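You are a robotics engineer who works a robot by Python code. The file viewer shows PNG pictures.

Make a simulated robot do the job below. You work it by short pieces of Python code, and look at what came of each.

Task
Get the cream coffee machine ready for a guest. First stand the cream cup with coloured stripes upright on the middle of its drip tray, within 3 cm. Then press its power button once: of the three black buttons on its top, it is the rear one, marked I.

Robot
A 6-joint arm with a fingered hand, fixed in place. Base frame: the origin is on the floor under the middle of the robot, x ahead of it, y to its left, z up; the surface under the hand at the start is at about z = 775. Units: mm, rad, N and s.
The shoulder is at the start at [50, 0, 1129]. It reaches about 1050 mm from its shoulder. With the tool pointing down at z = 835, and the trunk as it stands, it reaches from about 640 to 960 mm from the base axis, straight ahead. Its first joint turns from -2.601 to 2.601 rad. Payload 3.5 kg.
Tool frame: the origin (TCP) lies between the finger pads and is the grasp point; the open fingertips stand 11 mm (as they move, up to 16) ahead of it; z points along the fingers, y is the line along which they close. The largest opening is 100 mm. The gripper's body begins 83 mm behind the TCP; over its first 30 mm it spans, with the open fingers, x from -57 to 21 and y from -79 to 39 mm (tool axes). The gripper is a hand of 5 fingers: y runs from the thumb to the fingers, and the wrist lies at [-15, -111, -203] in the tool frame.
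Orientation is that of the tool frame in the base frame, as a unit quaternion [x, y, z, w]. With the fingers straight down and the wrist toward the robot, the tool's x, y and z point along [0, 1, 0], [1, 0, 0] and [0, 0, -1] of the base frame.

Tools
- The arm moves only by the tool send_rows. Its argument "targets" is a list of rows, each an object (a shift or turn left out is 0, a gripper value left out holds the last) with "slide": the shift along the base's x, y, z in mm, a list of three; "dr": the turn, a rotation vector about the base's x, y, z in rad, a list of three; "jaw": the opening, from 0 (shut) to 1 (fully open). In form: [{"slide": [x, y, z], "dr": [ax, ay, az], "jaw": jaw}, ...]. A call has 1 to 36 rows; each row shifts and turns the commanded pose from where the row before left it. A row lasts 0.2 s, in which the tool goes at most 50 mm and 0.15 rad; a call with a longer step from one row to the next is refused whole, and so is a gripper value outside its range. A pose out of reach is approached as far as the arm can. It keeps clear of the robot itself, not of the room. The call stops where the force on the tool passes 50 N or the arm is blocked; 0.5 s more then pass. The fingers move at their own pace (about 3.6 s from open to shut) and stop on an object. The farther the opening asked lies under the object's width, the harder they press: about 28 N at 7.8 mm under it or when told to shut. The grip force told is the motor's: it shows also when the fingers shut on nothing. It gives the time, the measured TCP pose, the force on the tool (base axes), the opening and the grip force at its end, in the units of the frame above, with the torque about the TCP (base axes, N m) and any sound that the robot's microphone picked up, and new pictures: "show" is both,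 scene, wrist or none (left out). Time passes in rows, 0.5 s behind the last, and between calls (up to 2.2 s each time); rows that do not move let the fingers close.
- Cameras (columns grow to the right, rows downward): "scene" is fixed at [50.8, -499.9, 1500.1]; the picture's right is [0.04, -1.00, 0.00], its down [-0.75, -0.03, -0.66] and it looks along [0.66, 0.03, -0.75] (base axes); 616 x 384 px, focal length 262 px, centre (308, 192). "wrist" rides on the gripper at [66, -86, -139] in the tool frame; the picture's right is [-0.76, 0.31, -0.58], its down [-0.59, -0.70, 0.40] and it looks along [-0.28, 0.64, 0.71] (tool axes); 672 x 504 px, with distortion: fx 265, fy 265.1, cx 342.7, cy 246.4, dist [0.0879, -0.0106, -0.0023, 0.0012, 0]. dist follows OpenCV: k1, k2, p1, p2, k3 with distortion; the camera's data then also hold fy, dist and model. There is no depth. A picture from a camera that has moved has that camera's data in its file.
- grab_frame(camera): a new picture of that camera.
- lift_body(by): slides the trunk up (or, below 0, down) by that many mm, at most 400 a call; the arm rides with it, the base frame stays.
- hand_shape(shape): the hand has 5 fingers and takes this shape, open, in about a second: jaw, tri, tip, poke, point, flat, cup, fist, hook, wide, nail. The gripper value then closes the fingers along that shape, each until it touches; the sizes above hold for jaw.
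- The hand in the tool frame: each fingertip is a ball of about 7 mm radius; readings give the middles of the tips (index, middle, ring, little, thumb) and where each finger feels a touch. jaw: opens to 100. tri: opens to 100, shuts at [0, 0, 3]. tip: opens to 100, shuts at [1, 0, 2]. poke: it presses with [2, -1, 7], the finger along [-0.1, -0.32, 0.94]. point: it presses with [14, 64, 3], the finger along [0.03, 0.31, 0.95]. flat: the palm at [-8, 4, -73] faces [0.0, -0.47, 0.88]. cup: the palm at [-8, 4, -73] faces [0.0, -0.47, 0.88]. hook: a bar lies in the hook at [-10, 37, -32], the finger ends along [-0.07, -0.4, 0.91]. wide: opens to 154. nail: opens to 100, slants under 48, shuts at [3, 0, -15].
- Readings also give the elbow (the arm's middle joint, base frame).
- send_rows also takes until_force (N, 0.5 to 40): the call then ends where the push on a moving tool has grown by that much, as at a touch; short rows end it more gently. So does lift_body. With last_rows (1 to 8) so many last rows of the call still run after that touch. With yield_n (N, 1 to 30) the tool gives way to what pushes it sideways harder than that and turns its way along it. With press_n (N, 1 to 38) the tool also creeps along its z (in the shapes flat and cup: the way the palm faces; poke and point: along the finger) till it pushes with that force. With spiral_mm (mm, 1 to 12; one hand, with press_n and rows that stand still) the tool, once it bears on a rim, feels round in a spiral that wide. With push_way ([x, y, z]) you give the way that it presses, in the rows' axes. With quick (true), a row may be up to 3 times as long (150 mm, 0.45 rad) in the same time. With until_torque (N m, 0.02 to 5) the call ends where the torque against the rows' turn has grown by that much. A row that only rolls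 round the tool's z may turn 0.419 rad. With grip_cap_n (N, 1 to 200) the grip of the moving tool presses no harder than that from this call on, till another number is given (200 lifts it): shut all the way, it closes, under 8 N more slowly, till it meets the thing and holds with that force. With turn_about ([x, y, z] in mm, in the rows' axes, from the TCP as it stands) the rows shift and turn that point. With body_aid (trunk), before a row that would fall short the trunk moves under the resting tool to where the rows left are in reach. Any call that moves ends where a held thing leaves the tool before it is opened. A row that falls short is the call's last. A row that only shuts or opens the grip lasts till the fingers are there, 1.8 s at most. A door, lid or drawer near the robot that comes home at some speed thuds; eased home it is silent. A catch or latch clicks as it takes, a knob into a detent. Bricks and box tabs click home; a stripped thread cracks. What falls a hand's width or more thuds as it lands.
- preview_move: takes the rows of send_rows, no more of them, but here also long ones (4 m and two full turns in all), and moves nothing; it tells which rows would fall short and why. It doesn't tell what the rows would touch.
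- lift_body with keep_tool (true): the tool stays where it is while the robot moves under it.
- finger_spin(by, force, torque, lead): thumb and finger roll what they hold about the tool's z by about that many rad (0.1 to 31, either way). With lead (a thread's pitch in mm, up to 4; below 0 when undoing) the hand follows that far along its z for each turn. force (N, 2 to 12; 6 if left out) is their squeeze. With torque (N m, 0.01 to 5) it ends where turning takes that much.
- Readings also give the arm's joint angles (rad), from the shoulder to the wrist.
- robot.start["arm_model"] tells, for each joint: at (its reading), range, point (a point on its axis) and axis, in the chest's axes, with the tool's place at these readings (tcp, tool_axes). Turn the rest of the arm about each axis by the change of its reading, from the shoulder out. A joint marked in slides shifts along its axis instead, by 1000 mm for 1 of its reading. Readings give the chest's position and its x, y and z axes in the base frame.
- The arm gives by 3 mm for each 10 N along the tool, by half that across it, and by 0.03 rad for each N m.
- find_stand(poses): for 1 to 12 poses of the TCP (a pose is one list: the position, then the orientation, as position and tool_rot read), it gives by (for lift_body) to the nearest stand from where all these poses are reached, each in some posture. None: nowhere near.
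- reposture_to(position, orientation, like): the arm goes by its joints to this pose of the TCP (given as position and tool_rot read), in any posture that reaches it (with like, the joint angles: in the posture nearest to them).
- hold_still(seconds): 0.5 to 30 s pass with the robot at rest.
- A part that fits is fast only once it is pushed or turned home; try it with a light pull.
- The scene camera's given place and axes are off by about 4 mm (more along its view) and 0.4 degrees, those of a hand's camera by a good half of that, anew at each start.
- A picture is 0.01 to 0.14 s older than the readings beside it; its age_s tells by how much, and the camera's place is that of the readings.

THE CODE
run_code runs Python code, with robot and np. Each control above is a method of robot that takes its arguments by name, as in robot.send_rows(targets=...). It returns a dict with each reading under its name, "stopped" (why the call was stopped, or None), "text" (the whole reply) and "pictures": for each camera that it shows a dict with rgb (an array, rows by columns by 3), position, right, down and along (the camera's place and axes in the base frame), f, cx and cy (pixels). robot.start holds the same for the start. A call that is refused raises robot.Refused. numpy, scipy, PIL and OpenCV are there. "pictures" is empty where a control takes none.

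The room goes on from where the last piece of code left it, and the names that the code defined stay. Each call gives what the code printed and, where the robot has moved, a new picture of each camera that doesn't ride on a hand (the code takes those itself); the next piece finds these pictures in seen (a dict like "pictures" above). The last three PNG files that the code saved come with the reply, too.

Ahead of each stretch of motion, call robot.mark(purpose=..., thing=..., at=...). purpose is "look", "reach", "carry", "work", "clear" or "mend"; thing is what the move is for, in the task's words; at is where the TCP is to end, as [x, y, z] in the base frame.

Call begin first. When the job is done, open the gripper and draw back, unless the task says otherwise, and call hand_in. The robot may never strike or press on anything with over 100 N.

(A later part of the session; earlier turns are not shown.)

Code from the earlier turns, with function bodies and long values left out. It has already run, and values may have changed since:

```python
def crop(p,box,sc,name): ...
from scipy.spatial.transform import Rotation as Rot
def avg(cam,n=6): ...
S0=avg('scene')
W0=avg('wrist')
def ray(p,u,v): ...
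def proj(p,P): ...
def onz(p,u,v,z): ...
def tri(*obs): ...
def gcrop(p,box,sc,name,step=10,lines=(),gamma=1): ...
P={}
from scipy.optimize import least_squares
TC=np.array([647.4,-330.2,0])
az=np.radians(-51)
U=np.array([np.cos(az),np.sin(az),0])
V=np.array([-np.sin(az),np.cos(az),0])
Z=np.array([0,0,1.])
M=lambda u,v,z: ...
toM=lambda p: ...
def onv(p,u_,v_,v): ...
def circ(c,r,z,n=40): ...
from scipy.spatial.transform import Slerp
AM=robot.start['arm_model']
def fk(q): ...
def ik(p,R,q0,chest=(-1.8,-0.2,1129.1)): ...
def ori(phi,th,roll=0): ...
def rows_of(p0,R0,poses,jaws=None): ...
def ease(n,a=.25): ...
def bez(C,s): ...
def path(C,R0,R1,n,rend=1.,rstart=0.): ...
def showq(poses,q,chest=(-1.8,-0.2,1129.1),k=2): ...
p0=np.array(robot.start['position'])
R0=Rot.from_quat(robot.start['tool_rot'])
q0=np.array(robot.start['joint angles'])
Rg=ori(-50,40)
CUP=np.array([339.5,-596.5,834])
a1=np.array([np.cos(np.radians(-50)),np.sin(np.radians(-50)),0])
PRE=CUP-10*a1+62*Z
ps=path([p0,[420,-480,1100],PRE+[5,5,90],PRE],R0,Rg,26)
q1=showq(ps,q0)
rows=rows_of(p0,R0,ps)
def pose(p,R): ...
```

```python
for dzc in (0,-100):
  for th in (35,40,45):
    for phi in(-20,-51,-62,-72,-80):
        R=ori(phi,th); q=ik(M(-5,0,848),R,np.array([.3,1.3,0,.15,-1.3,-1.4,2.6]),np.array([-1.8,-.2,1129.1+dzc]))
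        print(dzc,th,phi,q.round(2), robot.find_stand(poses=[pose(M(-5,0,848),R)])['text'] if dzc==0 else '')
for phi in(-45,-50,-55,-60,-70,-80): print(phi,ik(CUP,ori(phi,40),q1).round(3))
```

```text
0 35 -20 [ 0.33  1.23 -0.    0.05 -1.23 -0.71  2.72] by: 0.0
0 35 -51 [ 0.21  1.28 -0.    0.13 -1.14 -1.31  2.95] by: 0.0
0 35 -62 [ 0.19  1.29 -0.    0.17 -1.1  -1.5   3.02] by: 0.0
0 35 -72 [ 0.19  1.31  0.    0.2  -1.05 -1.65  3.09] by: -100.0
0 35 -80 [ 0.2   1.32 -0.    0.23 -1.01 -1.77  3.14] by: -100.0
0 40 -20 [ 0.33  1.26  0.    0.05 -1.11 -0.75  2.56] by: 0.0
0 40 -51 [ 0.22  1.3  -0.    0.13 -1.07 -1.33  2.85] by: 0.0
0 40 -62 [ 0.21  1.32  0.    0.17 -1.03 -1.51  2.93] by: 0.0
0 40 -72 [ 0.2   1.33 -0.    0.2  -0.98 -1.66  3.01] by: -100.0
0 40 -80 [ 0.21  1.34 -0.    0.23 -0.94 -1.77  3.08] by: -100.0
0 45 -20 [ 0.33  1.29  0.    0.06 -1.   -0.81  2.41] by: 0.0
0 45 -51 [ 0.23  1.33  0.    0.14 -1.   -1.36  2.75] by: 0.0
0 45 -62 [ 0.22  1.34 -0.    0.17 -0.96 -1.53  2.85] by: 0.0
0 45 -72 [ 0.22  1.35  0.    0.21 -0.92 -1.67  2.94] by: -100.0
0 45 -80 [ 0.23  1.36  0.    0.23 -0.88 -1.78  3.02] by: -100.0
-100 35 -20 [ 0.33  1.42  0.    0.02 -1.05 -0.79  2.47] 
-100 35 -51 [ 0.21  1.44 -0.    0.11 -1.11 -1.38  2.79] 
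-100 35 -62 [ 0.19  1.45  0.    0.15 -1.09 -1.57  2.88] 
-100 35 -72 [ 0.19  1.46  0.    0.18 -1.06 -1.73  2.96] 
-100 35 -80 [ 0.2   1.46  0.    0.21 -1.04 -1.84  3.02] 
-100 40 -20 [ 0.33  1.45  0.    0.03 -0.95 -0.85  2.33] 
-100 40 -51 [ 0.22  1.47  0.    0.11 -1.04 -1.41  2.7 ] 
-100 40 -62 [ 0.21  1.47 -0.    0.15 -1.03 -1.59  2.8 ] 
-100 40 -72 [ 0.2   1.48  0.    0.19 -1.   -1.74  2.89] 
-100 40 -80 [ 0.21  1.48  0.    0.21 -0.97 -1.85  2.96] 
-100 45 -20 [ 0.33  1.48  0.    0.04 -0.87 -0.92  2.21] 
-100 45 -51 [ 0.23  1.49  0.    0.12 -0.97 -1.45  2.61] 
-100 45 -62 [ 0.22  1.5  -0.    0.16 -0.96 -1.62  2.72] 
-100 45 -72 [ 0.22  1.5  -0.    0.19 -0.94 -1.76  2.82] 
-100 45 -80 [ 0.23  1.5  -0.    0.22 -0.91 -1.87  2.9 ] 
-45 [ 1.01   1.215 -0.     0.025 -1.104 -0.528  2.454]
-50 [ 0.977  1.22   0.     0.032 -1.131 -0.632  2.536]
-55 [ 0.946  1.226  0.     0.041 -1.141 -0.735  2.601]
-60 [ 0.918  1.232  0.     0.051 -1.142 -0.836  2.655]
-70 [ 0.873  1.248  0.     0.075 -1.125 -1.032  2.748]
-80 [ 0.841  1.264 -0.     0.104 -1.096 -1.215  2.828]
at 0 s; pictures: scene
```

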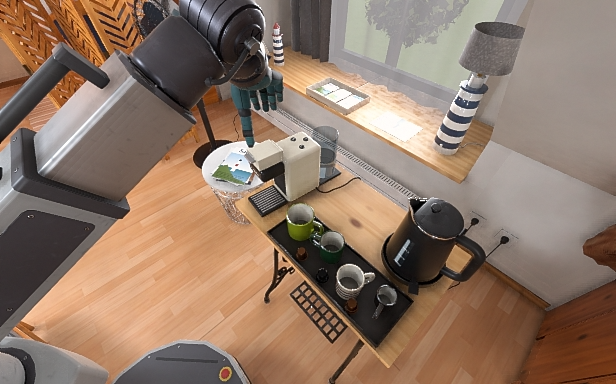

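```python
CH=np.array([-1.8,-.2,1129.1])
def jpath(qa,qb,n,ch=CH):
    out=[]
    for s in ease(n):
        p,R=fk(qa+(qb-qa)*s); out.append((p+ch,Rot.from_matrix(R)))
    return out
Rg=ori(-45,40); PRE=CUP+45*Z
q1=ik(PRE,Rg,q1); qs=ik(p0,R0,q0)
ps=jpath(qs,q1,14)
for p,R in ps: print(p.round(), R.apply([0,0,1]).round(2))
for phi,th in[(-58,40),(-62,40),(-66,40),(-70,40),(-72,45)]:
    more=[(CUP,Rg),(CUP+[0,0,45],Rg),(CUP+[40,20,110],Rg),(np.array([470,-450,950.]),ori(-52,40)),(M(-100,0,940),ori(phi,th)),(M(-80,0,860),ori(phi,th)),(M(-5,0,848),ori(phi,th))]
    print(phi,th,robot.preview_move(targets=rows_of(p0,R0,ps+more))['text'].split('\n')[0])
    showq(more,q1,k=1)
qf=q1+[0,0,0,0,np.pi,-2*q1[5],-np.pi]
for p,R in jpath(qs,qf,14): print(p.round(), R.apply([0,0,1]).round(2))
```

```text
[ 488. -384. 1204.] [-0.01  0.01 -1.  ]
[ 485. -398. 1184.] [-0.03  0.05 -1.  ]
[ 480. -421. 1150.] [-0.03  0.11 -0.99]
[ 468. -453. 1106.] [-0.    0.16 -0.99]
[ 454. -484. 1064.] [ 0.06  0.17 -0.98]
[ 436. -513. 1027.] [ 0.14  0.12 -0.98]
[ 417. -539.  994.] [ 0.21  0.03 -0.98]
[ 398. -562.  965.] [ 0.28 -0.09 -0.96]
[ 379. -580.  941.] [ 0.34 -0.22 -0.91]
[ 363. -592.  921.] [ 0.4  -0.35 -0.85]
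[ 350. -598.  902.] [ 0.46 -0.45 -0.77]
[ 344. -599.  890.] [ 0.5  -0.51 -0.7 ]
[ 340. -597.  882.] [ 0.53 -0.53 -0.66]
[ 339. -597.  879.] [ 0.54 -0.54 -0.64]
n 21 max step 228.5 0.333
-58 40 would fall short: row 18, 19 (row 18: joint 3 at its end (1 is at the shoulder); short by 137.0 mm and 0.105 rad; another posture of the arm reaches the last pose; with body_aid the robot looks for a place from which the rows are in reach)
0 [ 340. -596.  834.] [ 1.01  1.21  0.    0.03 -1.1  -0.53  2.45] ext 25
1 [ 340. -596.  879.] [ 1.01  1.3   0.    0.01 -0.98 -0.57  2.31] ext 12
2 [ 380. -576.  944.] [ 0.92  1.43 -0.    0.   -0.89 -0.72  2.22] ext 5
3 [ 470. -450.  950.] [ 0.55  1.45  0.    0.   -1.03 -1.13  2.55] ext 2
4 [ 584. -252.  940.] [ 0.1   1.44 -0.    0.07 -1.02 -1.61  2.85] ext 69
5 [ 597. -268.  860.] [ 0.12  1.31  0.    0.1  -1.03 -1.52  2.95] ext 98
6 [ 644. -326.  848.] [ 0.21  1.31 -0.    0.16 -1.04 -1.45  2.9 ] ext 156
n 21 max step 228.5 0.333
-62 40 would fall short: row 18, 19 (row 18: joint 3 at its end (1 is at the shoulder); short by 137.0 mm and 0.105 rad; another posture of the arm reaches the last pose; with body_aid the robot looks for a place from which the rows are in reach)
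0 [ 340. -596.  834.] [ 1.01  1.21  0.    0.03 -1.1  -0.53  2.45] ext 25
1 [ 340. -596.  879.] [ 1.01  1.3   0.    0.01 -0.98 -0.57  2.31] ext 12
2 [ 380. -576.  944.] [ 0.92  1.43 -0.    0.   -0.89 -0.72  2.22] ext 5
3 [ 470. -450.  950.] [ 0.55  1.45  0.    0.   -1.03 -1.13  2.55] ext 2
4 [ 584. -252.  940.] [ 0.1   1.45  0.    0.08 -1.01 -1.67  2.88] ext 83
5 [ 597. -268.  860.] [ 0.12  1.31 -0.    0.11 -1.01 -1.58  2.98] ext 112
6 [ 644. -326.  848.] [ 0.21  1.32 -0.    0.17 -1.03 -1.51  2.93] ext 169
n 21 max step 228.5 0.333
-66 40 would fall short: row 18 (row 18: joint 3 at its end (1 is at the shoulder); short by 137.0 mm and 0.105 rad; another posture of the arm reaches the last pose; with body_aid the robot looks for a place from which the rows are in reach)
0 [ 340. -596.  834.] [ 1.01  1.21  0.    0.03 -1.1  -0.53  2.45] ext 25
1 [ 340. -596.  879.] [ 1.01  1.3   0.    0.01 -0.98 -0.57  2.31] ext 12
2 [ 380. -576.  944.] [ 0.92  1.43 -0.    0.   -0.89 -0.72  2.22] ext 5
3 [ 470. -450.  950.] [ 0.55  1.45  0.    0.   -1.03 -1.13  2.55] ext 2
4 [ 584. -252.  940.] [ 0.1   1.45 -0.    0.1  -1.   -1.73  2.91] ext 96
5 [ 597. -268.  860.] [ 0.12  1.32 -0.    0.13 -0.99 -1.64  3.01] ext 125
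6 [ 644. -326.  848.] [ 0.2   1.32 -0.    0.18 -1.01 -1.57  2.96] ext 183
n 21 max step 228.5 0.333
-70 40 would fall short: row 18, 20 (row 18: joint 3 at its end (1 is at the shoulder); short by 137.0 mm and 0.105 rad; another posture of the arm reaches the last pose; with body_aid the robot looks for a place from which the rows are in reach)
0 [ 340. -596.  834.] [ 1.01  1.21  0.    0.03 -1.1  -0.53  2.45] ext 25
1 [ 340. -596.  879.] [ 1.01  1.3   0.    0.01 -0.98 -0.57  2.31] ext 12
2 [ 380. -576.  944.] [ 0.92  1.43 -0.    0.   -0.89 -0.72  2.22] ext 5
3 [ 470. -450.  950.] [ 0.55  1.45  0.    0.   -1.03 -1.13  2.55] ext 2
4 [ 584. -252.  940.] [ 0.1   1.45 -0.    0.11 -0.98 -1.78  2.95] ext 110
5 [ 597. -268.  860.] [ 0.12  1.33  0.    0.14 -0.97 -1.69  3.04] ext 139
6 [ 644. -326.  848.] [ 0.2   1.33 -0.    0.2  -0.99 -1.63  3.  ] ext 196
n 21 max step 228.5 0.36
-72 45 would fall short: row 18 (row 18: joint 3 at its end (1 is at the shoulder); short by 137.0 mm and 0.105 rad; another posture of the arm reaches the last pose; with body_aid the robot looks for a place from which the rows are in reach)
0 [ 340. -596.  834.] [ 1.01  1.21  0.    0.03 -1.1  -0.53  2.45] ext 25
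1 [ 340. -596.  879.] [ 1.01  1.3   0.    0.01 -0.98 -0.57  2.31] ext 12
2 [ 380. -576.  944.] [ 0.92  1.43 -0.    0.   -0.89 -0.72  2.22] ext 5
3 [ 470. -450.  950.] [ 0.55  1.45  0.    0.   -1.03 -1.13  2.55] ext 2
4 [ 584. -252.  940.] [ 0.12  1.48  0.    0.12 -0.91 -1.83  2.9 ] ext 120
5 [ 597. -268.  860.] [ 0.14  1.35 -0.    0.15 -0.9  -1.73  2.99] ext 147
6 [ 644. -326.  848.] [ 0.22  1.35 -0.    0.21 -0.92 -1.67  2.94] ext 205
[ 495. -381. 1208.] [ 0.03  0.   -1.  ]
[ 514. -385. 1202.] [ 0.12  0.02 -0.99]
[ 542. -393. 1195.] [ 0.27  0.04 -0.96]
[ 572. -410. 1190.] [ 0.47  0.06 -0.88]
[ 590. -434. 1187.] [ 0.63  0.06 -0.77]
[ 594. -465. 1181.] [ 0.76  0.01 -0.65]
[ 583. -503. 1166.] [ 0.84 -0.07 -0.54]
[ 558. -543. 1139.] [ 0.87 -0.18 -0.46]
[ 520. -580. 1098.] [ 0.85 -0.31 -0.42]
[ 471. -606. 1042.] [ 0.79 -0.43 -0.43]
[ 416. -615.  975.] [ 0.7  -0.51 -0.5 ]
[ 373. -610.  922.] [ 0.61 -0.54 -0.57]
[ 348. -601.  890.] [ 0.56 -0.54 -0.62]
[ 339. -597.  879.] [ 0.54 -0.54 -0.64]
at 0 s; pictures: scene
```

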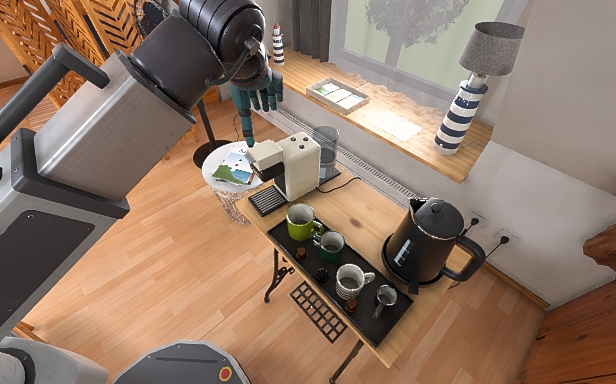

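```python
Rg=ori(-43,41); PRE=CUP+52*Z
q1=ik(PRE,Rg,q1); print(q1)
ps=jpath(qs,q1,28); rows=rows_of(p0,R0,ps)
pv=robot.preview_move(targets=rows)['text']; print(pv)
def st(r):
    global p,R,q,last
    last=r; p=np.array(r['position']);R=Rot.from_quat(r['tool_rot']);q=np.array(r['joint angles']); print(r['stopped']); print(r['text'])
if 'would fall short' not in pv:
    robot.mark(purpose='reach',thing='cream cup with coloured stripes',at=[float(x) for x in CUP])
    r=robot.send_rows(targets=rows); st(r)
    W1=avg('wrist',4);S1=avg('scene',4)
    gcrop(W1,(0,0,672,504),2,'w.png',step=50,lines=[circ(CUP,36.3,848),circ(CUP,34,775)])
```

```text
[ 1.023  1.32   0.     0.009 -0.911 -0.556  2.208]
n 28 max step 27.3 0.161
every row is in reach
fingertips at the last pose, as now bent (base frame): [[306.0, -639.0, 890.0], [299.0, -635.0, 874.0], [288.0, -625.0, 864.0], [272.0, -605.0, 866.0], [382.0, -555.0, 883.0]]
Traceback (most recent call last):
  File "code9", line 11, in <module>
    r=robot.send_rows(targets=rows); st(r)
Refused: row 7 steps farther than a row can; nothing moved
at 0 s; pictures: scene
```

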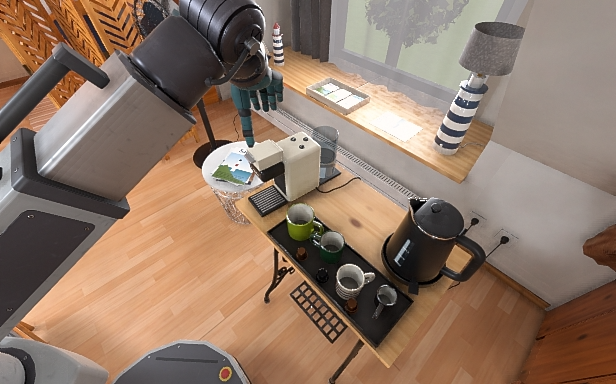

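```python
ps=jpath(qs,q1,32); rows=rows_of(p0,R0,ps)
robot.mark(purpose='reach',thing='cream cup with coloured stripes',at=[float(x) for x in CUP])
r=robot.send_rows(targets=rows); st(r)
pc,Rc=ps[-1]
W1=avg('wrist',4);S1=avg('scene',4)
gcrop(W1,(0,0,672,504),2,'w.png',step=50,lines=[circ(CUP,36.3,848),circ(CUP,34,775)])
```

```text
n 32 max step 23.9 0.141
None
time: 7.3
position: [340.2, -595.3, 885.1]
tool_rot: [0.847, -0.332, 0.386, 0.152]
wrist_force: [0.6, -0.3, 0.0]
moment: [0.0, -0.02, 0.0]
opening: 100.0
grip_force: 0.0
shape: jaw
fingertips: [[6.3, 55.4, 0.7], [-11.6, 56.8, 4.5], [-27.6, 57.4, 0.2], [-43.5, 52.4, -20.7], [0.2, -57.9, 2.8]]
joint angles: [1.019, 1.318, 0.0, 0.009, -0.916, -0.557, 2.208]
elbow: [245.9, -319.8, 1030.8]
joints allow a turn about the tool's z of: [2.094, 0.0]
trunk travel left (down, up): [-624.0, 86.0]
chest position: [-2.1, -0.4, 1129.1]
chest axes: [[1.0, 0.0, 0.0013], [0.0, 1.0, 0.0003], [-0.0013, -0.0003, 1.0]]
at 7 s; pictures: scene, w.png
```

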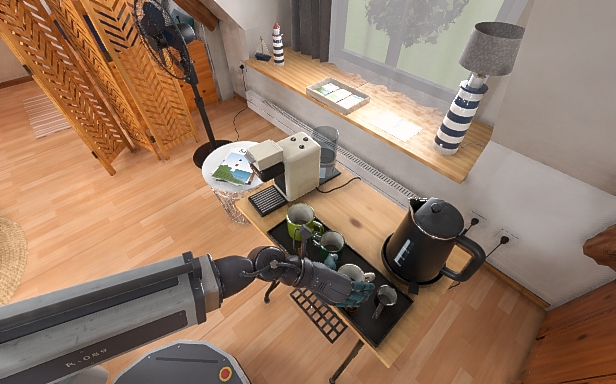

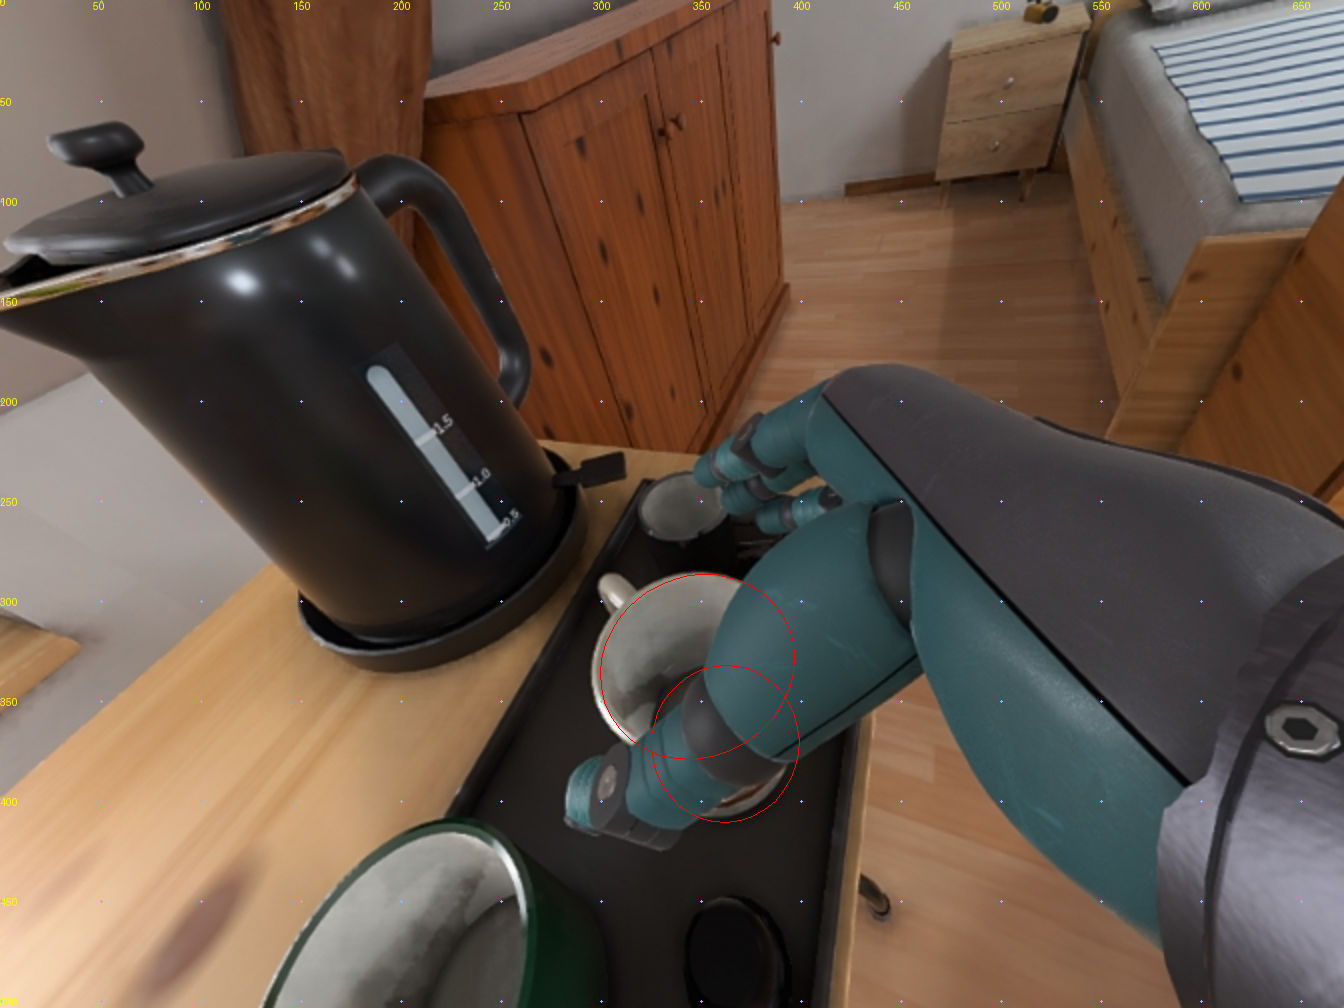

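```python
gcrop(W1,(270,220,420,430),6,'a.png',gamma=.8)
gcrop(S1,(230,210,410,330),7,'b.png',gamma=.7)
```

```text
at 7 s; pictures: a.png, b.png
```

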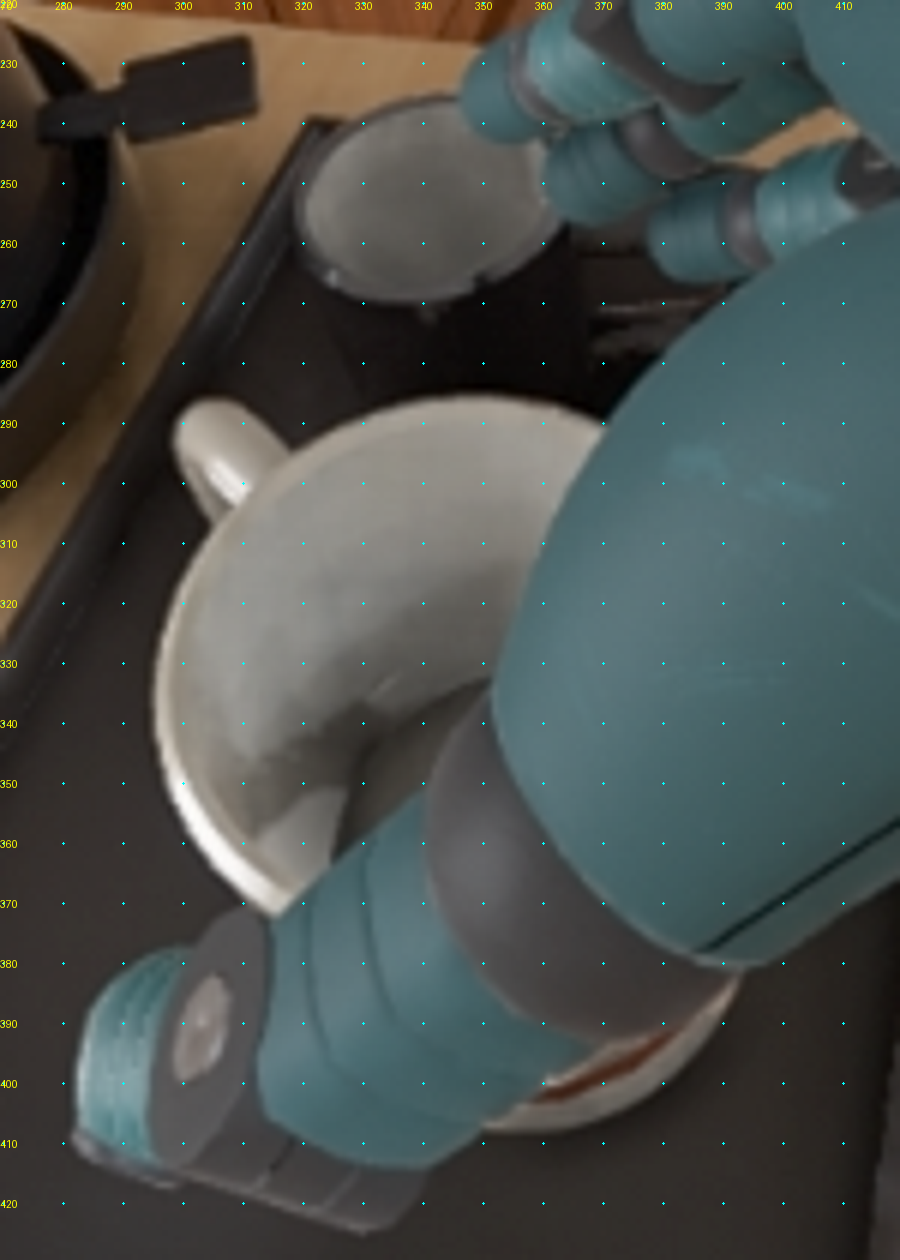

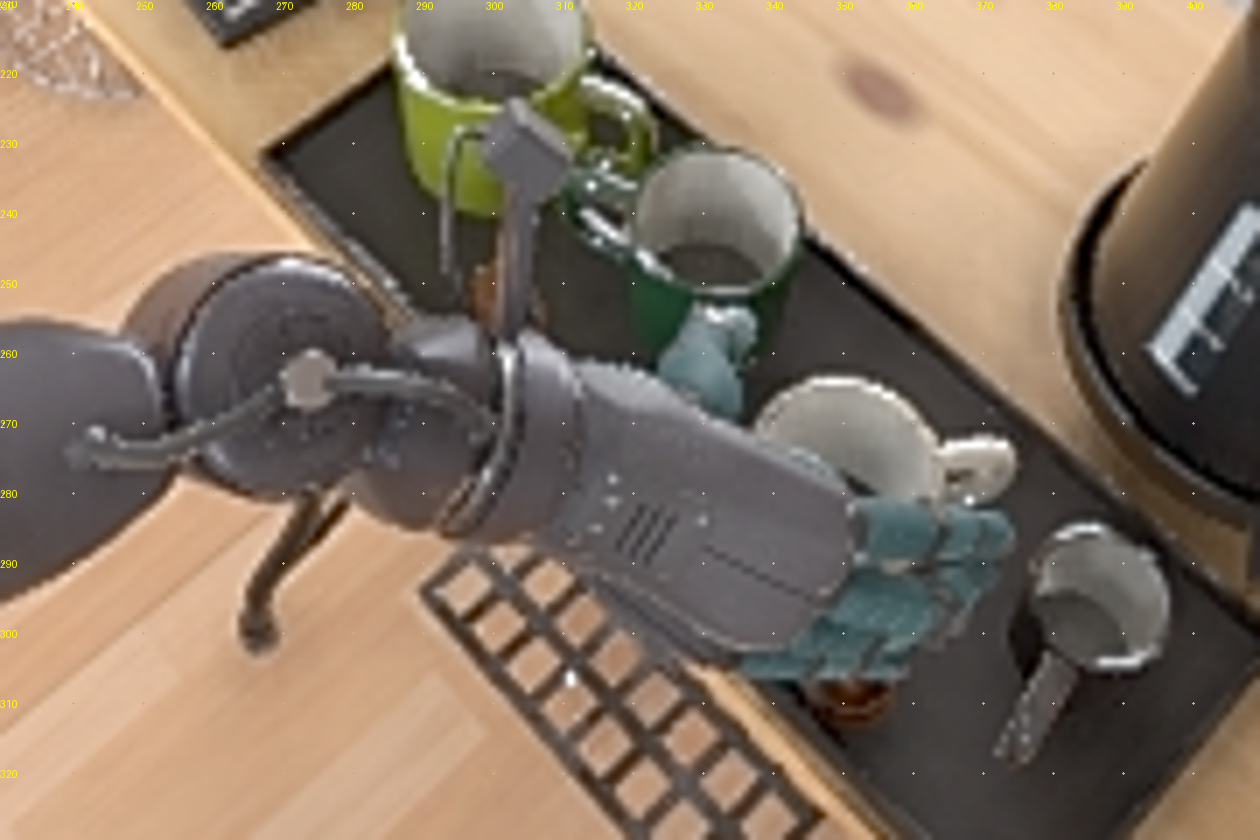

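```python
wp=[(370,290.5),(360,286.7),(348,285.2),(335,286.8),(320,293.7),(305,307),(298,320),(295.2,335),(297.5,350),(304,362),(313,370.5)]
sp=[(335.8,276),(364,278),(349,263.2),(351.5,290.3),(339.5,267),(360,267.5)]
def res(x):
    return [np.linalg.norm(onz(W1,*a,x[2])[:2]-x[:2])-x[3] for a in wp]+[.7*(np.linalg.norm(onz(S0,*a,x[2])[:2]-x[:2])-x[3]) for a in sp]
f=least_squares(res,[339,-596,848,36]); print(f.x,f.fun.round(1))
print('handle',tri((S0,373.5,274.5),(W1,303.5,288)),tri((S0,364.3,274),(W1,311.5,300)))
print('jug',tri((S0,386.5,294.5),(W1,342,252.5)))
print('black capsule',tri((W0,236.5,485),(W1,366,479),(S0,321.8,272.3)))
for z in(770,774,778): print(z,[round(np.linalg.norm(onz(W1,*a,z)[:2]-f.x[:2]),1) for a in[(360,408.3),(375,404),(388,391)]],np.linalg.norm(onz(S0,345,299,z)[:2]-f.x[:2]))
print('index tip in scene',proj(S1,p+R.apply(last['fingertips'])))
```

```text
[ 341.505 -597.783  849.498   36.683] [-0.6 -0.3  0.1  0.5  0.3  0.7  0.5  0.2  0.1  0.  -0.   0.8 -1.4 -1.2
  0.7 -0.7 -0.6]
handle (array([ 356.686, -662.868,  831.832]), [1.3, 1.3]) (array([ 353.695, -637.23 ,  841.082]), [2.2, 2.2])
jug (array([ 305.48 , -689.755,  827.452]), [0.2, 0.2])
black capsule (array([ 370.513, -526.107,  800.891]), [2.0, 1.4, 0.6])
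770 [np.float64(31.3), np.float64(31.0), np.float64(30.9)] 32.216525165974595
774 [np.float64(32.4), np.float64(32.2), np.float64(31.8)] 33.71297908113617
778 [np.float64(33.5), np.float64(33.4), np.float64(32.8)] 35.21015944134631
index tip in scene [[370.906 283.721]
 [367.989 289.348]
 [364.093 295.014]
 [355.744 301.128]
 [334.199 254.91 ]]
at 7 s; pictures: none, as the robot has not moved
```

```python
CUP=np.array([341.4,-597.7,835.]); G=CUP+np.array([1.,-1,0])
ps=path([pc,G+[0,0,25],G],Rc,Rg,7)
rows=rows_of(pc,Rc,ps,jaws=[None]*4+[.95,.92,.88])
r=robot.send_rows(targets=rows,until_force=8,grip_cap_n=15); st(r)
pc,Rc=ps[-1]
W2=avg('wrist',2); gcrop(W2,(200,150,520,450),3.5,'a.png',step=50,lines=[circ(CUP,36.6,849.5)])
if r['stopped'] is None:
    r=robot.send_rows(targets=[{'jaw':0.55}],grip_cap_n=15); st(r)
    W3=avg('wrist',3);S3=avg('scene',3)
    gcrop(W3,(200,150,520,450),3.5,'b.png',step=50,lines=[circ(CUP,36.6,849.5)])
    gcrop(S3,(280,225,410,330),8,'c.png',gamma=.7)
```

```text
n 7 max step 9.8 0.0
None
time: 10.0
position: [342.8, -598.9, 835.6]
tool_rot: [0.847, -0.332, 0.386, 0.152]
wrist_force: [-0.2, 0.4, 0.6]
moment: [0.04, -0.01, 0.0]
opening: 88.9
grip_force: 0.0
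shape: jaw
fingertips: [[5.7, 49.7, 1.9], [-10.9, 50.1, 4.5], [-27.2, 51.5, 0.9], [-42.6, 51.3, -18.9], [-0.4, -46.5, 4.5]]
joint angles: [1.016, 1.223, 0.0, 0.028, -1.054, -0.506, 2.368]
elbow: [253.4, -327.6, 993.0]
joints allow a turn about the tool's z of: [2.094, -0.349]
trunk travel left (down, up): [-624.0, 86.0]
chest position: [-2.1, -0.4, 1129.1]
chest axes: [[1.0, 0.0, 0.0014], [0.0, 1.0, 0.0003], [-0.0014, -0.0003, 1.0]]
None
time: 11.5
position: [342.5, -598.7, 836.0]
tool_rot: [0.847, -0.331, 0.387, 0.151]
wrist_force: [-1.0, -1.2, 3.9]
mean force: [-0.5, -0.24, 1.89]
moment: [-0.01, 0.13, 0.0]
opening: 63.8
grip_force: 14.9
shape: jaw
fingertips: [[5.8, 39.2, 4.4], [-11.2, 36.4, 4.4], [-27.2, 33.9, 1.2], [-40.5, 42.9, -14.8], [-0.7, -42.9, 3.1]]
touch: [[6.8, 31.3, -14.9], [-9.9, 31.1, 3.4], [-27.9, 30.8, 1.0], [-44.8, 42.5, -12.8], [0.4, -37.8, 2.9]]
joint angles: [1.018, 1.223, 0.0, 0.028, -1.052, -0.503, 2.368]
elbow: [251.6, -327.6, 992.1]
joints allow a turn about the tool's z of: [2.094, -0.349]
trunk travel left (down, up): [-624.0, 86.0]
chest position: [-2.3, -0.2, 1129.1]
chest axes: [[1.0, 0.0, 0.0015], [0.0, 1.0, 0.0002], [-0.0015, -0.0002, 1.0]]
at 12 s; pictures: scene, a.png, b.png, c.png
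```

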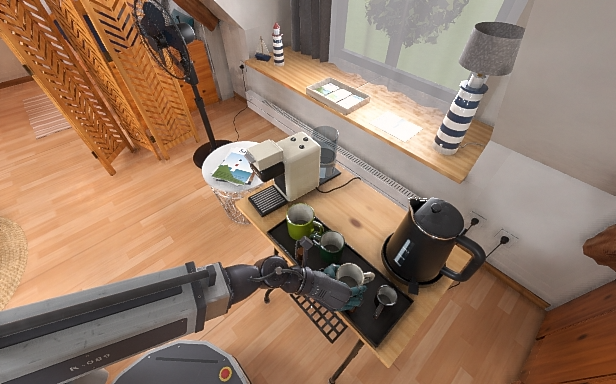

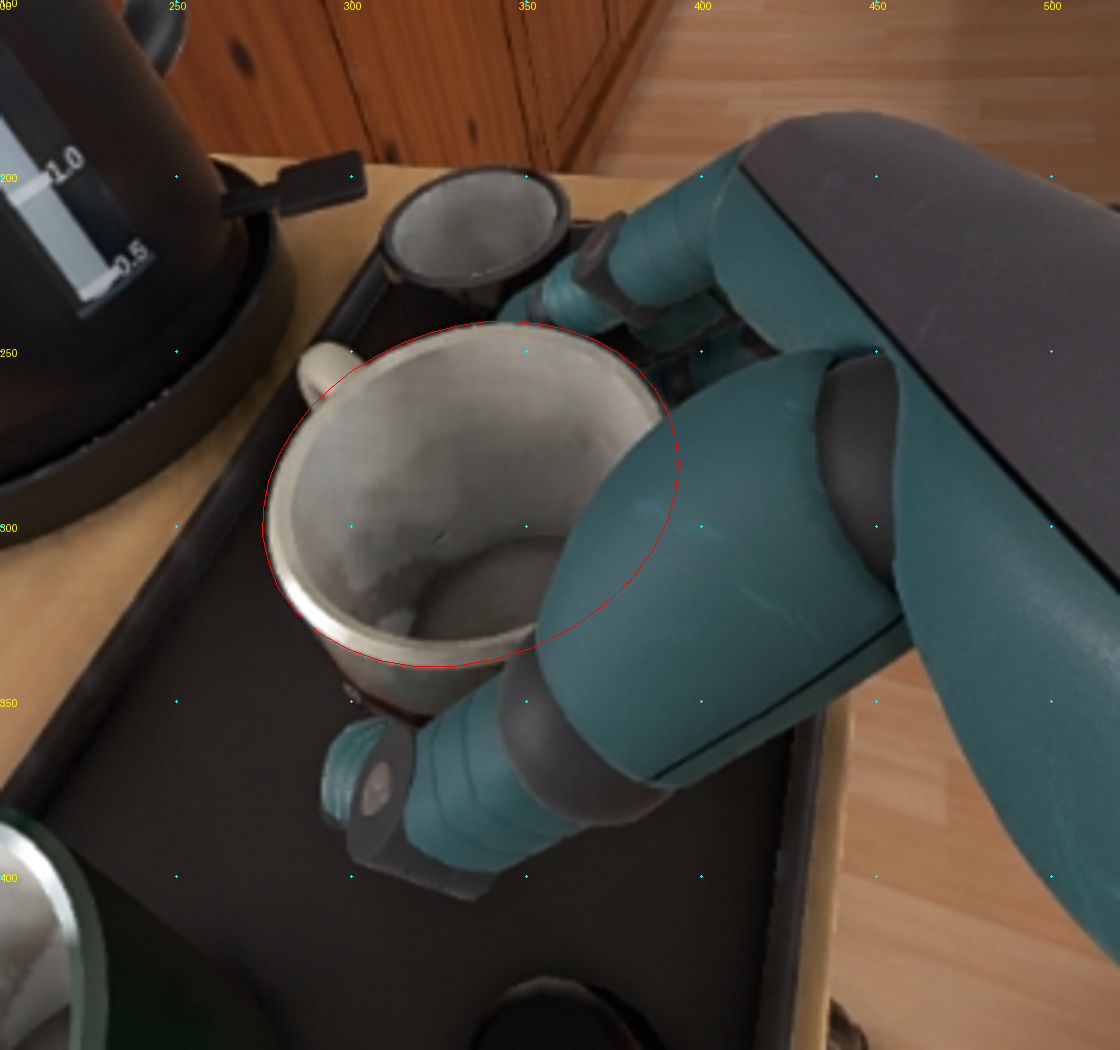

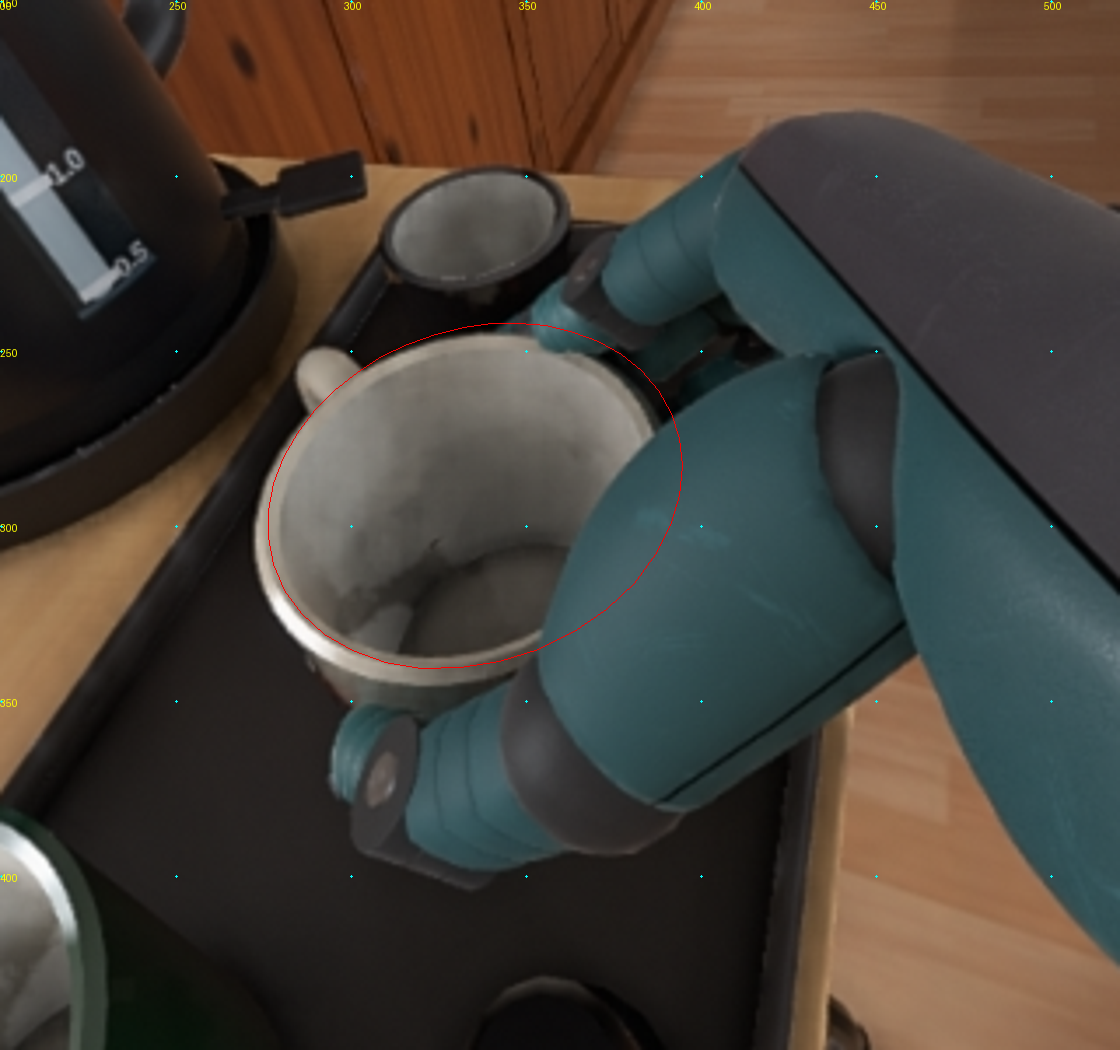

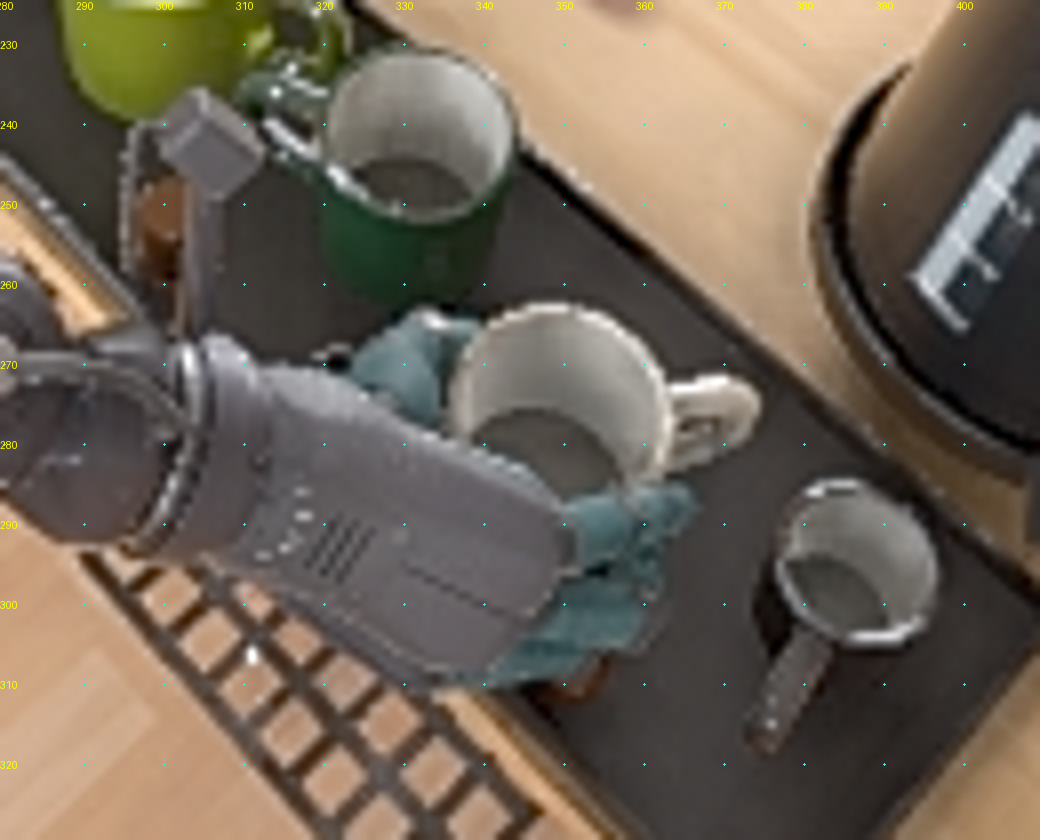

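```python
L1=np.array([372,-588,948.]); RL=ori(-53,41)
ps=path([pc,pc+[0,0,55],pc+[4,0,100],L1],Rc,RL,11,rstart=.15)
showq(ps,q,k=1)
rows=rows_of(pc,Rc,ps); pv=robot.preview_move(targets=rows)['text'];print(pv)
if 'would fall short' not in pv:
    robot.mark(purpose='carry',thing='cream cup with coloured stripes',at=[float(x) for x in M(-4,0,848)])
    r=robot.send_rows(targets=rows); st(r); pc,Rc=ps[-1]
    W4=avg('wrist',3);S4=avg('scene',3)
    cupT=lambda pts:(p+R.apply(Rg.inv().apply(pts-np.array([342.8,-598.9,835.6]))))
    gcrop(W4,(200,150,520,450),3.5,'b.png',step=50,lines=[cupT(circ(CUP,36.6,849.5)),cupT(circ(CUP,32.4,774))])
    gcrop(S4,(280,195,420,330),8,'c.png',gamma=.7,lines=[cupT(circ(CUP,36.6,849.5))])
```

```text
0 [ 342. -599.  839.] [ 1.02  1.23 -0.    0.03 -1.04 -0.51  2.36] ext 26
1 [ 343. -599.  849.] [ 1.02  1.25 -0.    0.02 -1.01 -0.52  2.32] ext 22
2 [ 343. -599.  866.] [ 1.01  1.28 -0.    0.02 -0.97 -0.55  2.28] ext 18
3 [ 344. -598.  884.] [ 1.    1.32 -0.    0.02 -0.95 -0.6   2.27] ext 15
4 [ 346. -598.  900.] [ 0.99  1.35  0.    0.01 -0.93 -0.65  2.26] ext 14
5 [ 349. -597.  914.] [ 0.97  1.38  0.    0.01 -0.92 -0.7   2.26] ext 14
6 [ 354. -595.  927.] [ 0.96  1.41 -0.    0.02 -0.92 -0.75  2.27] ext 15
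7 [ 359. -593.  937.] [ 0.94  1.43 -0.    0.02 -0.93 -0.79  2.28] ext 18
8 [ 366. -591.  944.] [ 0.91  1.44  0.    0.02 -0.93 -0.84  2.3 ] ext 21
9 [ 370. -589.  947.] [ 0.9   1.45  0.    0.02 -0.94 -0.86  2.31] ext 24
10 [ 372. -588.  948.] [ 0.9   1.45 -0.    0.02 -0.94 -0.87  2.32] ext 24
n 11 max step 17.6 0.025
every row is in reach
fingertips at the last pose, as now bent (base frame): [[346.0, -616.0, 948.0], [342.0, -606.0, 936.0], [336.0, -594.0, 926.0], [317.0, -582.0, 925.0], [409.0, -563.0, 945.0]]
None
time: 14.2
position: [373.1, -587.2, 946.4]
tool_rot: [0.814, -0.406, 0.372, 0.183]
wrist_force: [0.4, 0.3, -2.1]
moment: [0.01, -0.03, -0.02]
opening: 60.8
grip_force: 15.0
shape: jaw
fingertips: [[5.4, 37.8, 4.2], [-11.2, 36.4, 4.4], [-27.5, 33.5, -0.7], [-42.7, 43.2, -15.2], [0.7, -41.8, 3.5]]
touch: [[8.3, 31.8, -13.1], [-10.9, 31.1, 2.9], [-25.2, 27.9, 2.0], -, [0.1, -38.0, 3.1]]
joint angles: [0.892, 1.45, 0.0, 0.024, -0.939, -0.873, 2.321]
elbow: [302.3, -312.2, 1082.0]
joints allow a turn about the tool's z of: [1.571, -0.349]
trunk travel left (down, up): [-624.0, 86.0]
chest position: [-1.9, -0.5, 1129.0]
chest axes: [[1.0, 0.0, 0.0011], [0.0, 1.0, 0.0005], [-0.0011, -0.0005, 1.0]]
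at 14 s; pictures: scene, b.png, c.png
```

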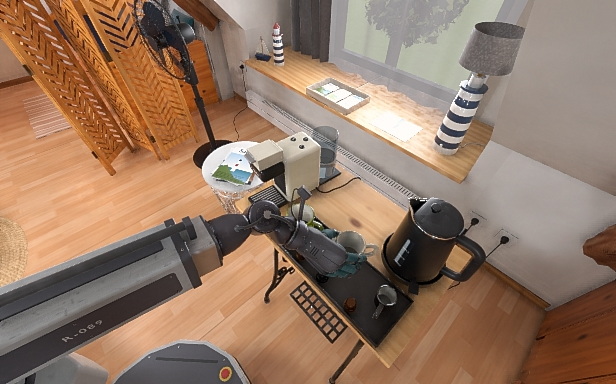

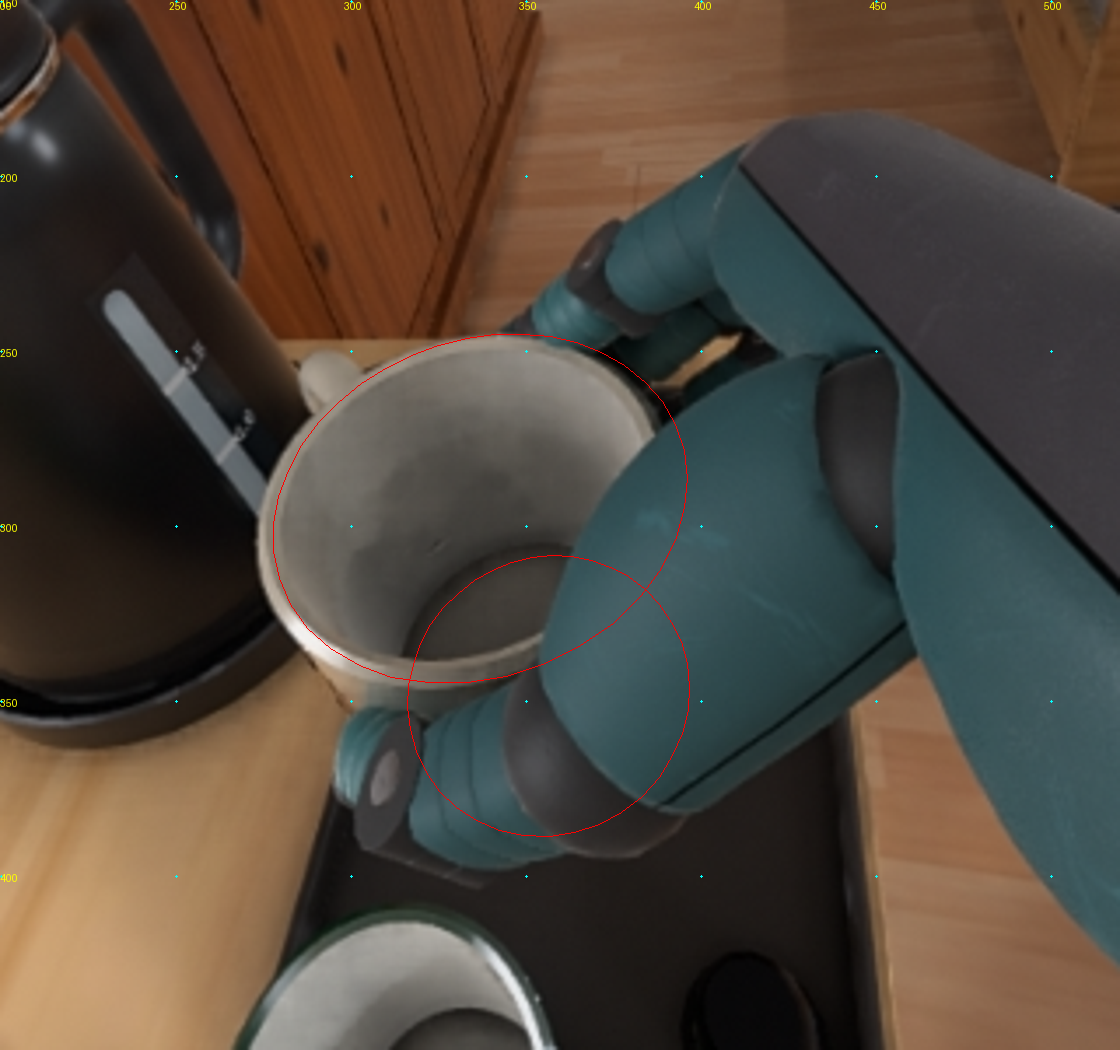

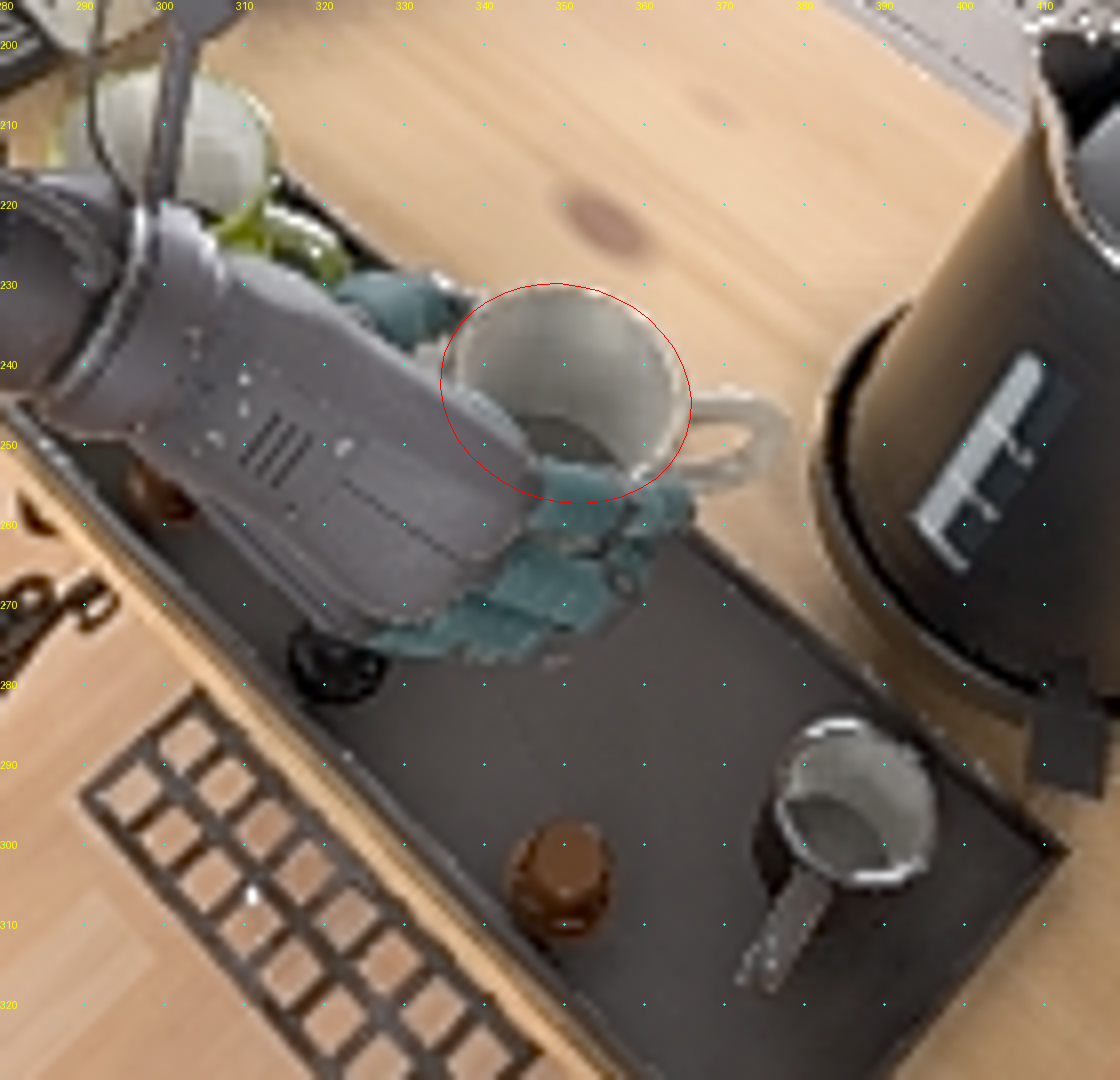

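```python
G0=np.array([342.8,-598.9,835.6])
hd=np.array([np.cos(np.radians(-76.7)),np.sin(np.radians(-76.7)),0])
cup_pts=np.vstack([circ(CUP,36.6,849.5),circ(CUP,35,812),circ(CUP,33,773)]+[[CUP*[1,1,0]+hd*a+Z*z for a,z in[(50,840),(62,836),(70,822),(70,805),(60,790),(48,786)]]])
cup_t=Rg.inv().apply(cup_pts-G0)
fing=np.array(last['fingertips'])
def dbox(Pw,lo,hi):
    m=np.array([toM(x) for x in Pw]); return np.linalg.norm(np.maximum(0,np.maximum(np.array(lo)-m,m-np.array(hi))),axis=1).min()
def dcyl(Pw,c,r,zt):
    return np.hypot(np.maximum(0,np.linalg.norm(Pw[:,:2]-c,axis=1)-r),np.maximum(0,Pw[:,2]-zt)).min()
F=M(-85,14,859); RF=ori(-60,41)
ps=path([pc,[450,-540,952],M(-70,-110,962),M(-95,8,945),F],Rc,RF,22,rend=.6)
qq=q
for a,b in ps:
    qq=ik(a,b,qq); c=a+b.apply(cup_t); fg=a+b.apply(fing); cam=a+b.apply([[66,-86,-139]])
    print(toM(a).round(),'ext',round(qq[3]*1000),'q7',qq[6].round(2),'lime',dcyl(c,[525.4,-455.9],43,863).round(),dcyl(fg,[525.4,-455.9],43,863).round(),'head',dbox(c,[-30,-44,890],[55,44,1003]).round(),'cam',dbox(cam,[-42,-44,910],[55,44,1003]).round(),'bottom',c[:,2].min().round())
rows=rows_of(pc,Rc,ps); pv=robot.preview_move(targets=rows+rows_of(F,RF,[(M(-45,7,857),ori(-63,41)),(M(-4,0,856),ori(-66,41)),(M(-4,0,845),ori(-66,41))]))['text'];print(pv)
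```

```text
[  27. -374.  948.] ext 25 q7 2.32 lime 127.0 143.0 head 294.0 cam 257.0 bottom 885.0
[  28. -368.  948.] ext 26 q7 2.33 lime 120.0 138.0 head 287.0 cam 251.0 bottom 886.0
[  28. -357.  949.] ext 26 q7 2.35 lime 110.0 130.0 head 277.0 cam 241.0 bottom 886.0
[  26. -341.  950.] ext 27 q7 2.38 lime 94.0 118.0 head 260.0 cam 225.0 bottom 887.0
[  22. -318.  951.] ext 26 q7 2.42 lime 73.0 105.0 head 238.0 cam 205.0 bottom 888.0
[  14. -289.  952.] ext 24 q7 2.47 lime 47.0 92.0 head 208.0 cam 179.0 bottom 889.0
[   4. -258.  952.] ext 23 q7 2.51 lime 28.0 87.0 head 177.0 cam 153.0 bottom 890.0
[  -8. -226.  952.] ext 23 q7 2.56 lime 27.0 88.0 head 146.0 cam 129.0 bottom 890.0
[ -20. -195.  952.] ext 24 q7 2.61 lime 26.0 79.0 head 114.0 cam 111.0 bottom 889.0
[ -32. -163.  950.] ext 28 q7 2.65 lime 25.0 76.0 head 83.0 cam 101.0 bottom 888.0
[ -44. -133.  948.] ext 35 q7 2.69 lime 22.0 79.0 head 54.0 cam 100.0 bottom 885.0
[ -55. -105.  944.] ext 43 q7 2.74 lime 34.0 85.0 head 30.0 cam 102.0 bottom 882.0
[-65. -78. 939.] ext 53 q7 2.77 lime 41.0 95.0 head 13.0 cam 104.0 bottom 876.0
[-73. -54. 932.] ext 62 q7 2.81 lime 57.0 107.0 head 9.0 cam 105.0 bottom 869.0
[-79. -33. 923.] ext 72 q7 2.84 lime 70.0 117.0 head 14.0 cam 106.0 bottom 860.0
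[-84. -15. 912.] ext 82 q7 2.87 lime 83.0 126.0 head 16.0 cam 108.0 bottom 850.0
[-86.  -1. 899.] ext 92 q7 2.9 lime 95.0 133.0 head 9.0 cam 110.0 bottom 836.0
[-87.   7. 886.] ext 100 q7 2.92 lime 103.0 137.0 head 13.0 cam 111.0 bottom 824.0
[-86.  11. 875.] ext 105 q7 2.94 lime 106.0 139.0 head 19.0 cam 111.0 bottom 812.0
[-86.  13. 866.] ext 109 q7 2.95 lime 108.0 140.0 head 23.0 cam 111.0 bottom 804.0
[-85.  14. 861.] ext 111 q7 2.96 lime 108.0 140.0 head 26.0 cam 111.0 bottom 798.0
[-85.  14. 859.] ext 112 q7 2.96 lime 109.0 140.0 head 27.0 cam 111.0 bottom 796.0
n 22 max step 34.0 0.012
n 3 max step 41.6 0.052
every row is in reach
fingertips at the last pose, as now bent (base frame): [[614.0, -348.0, 845.0], [612.0, -337.0, 833.0], [609.0, -324.0, 823.0], [591.0, -308.0, 821.0], [686.0, -312.0, 841.0]]
at 14 s; pictures: scene
```

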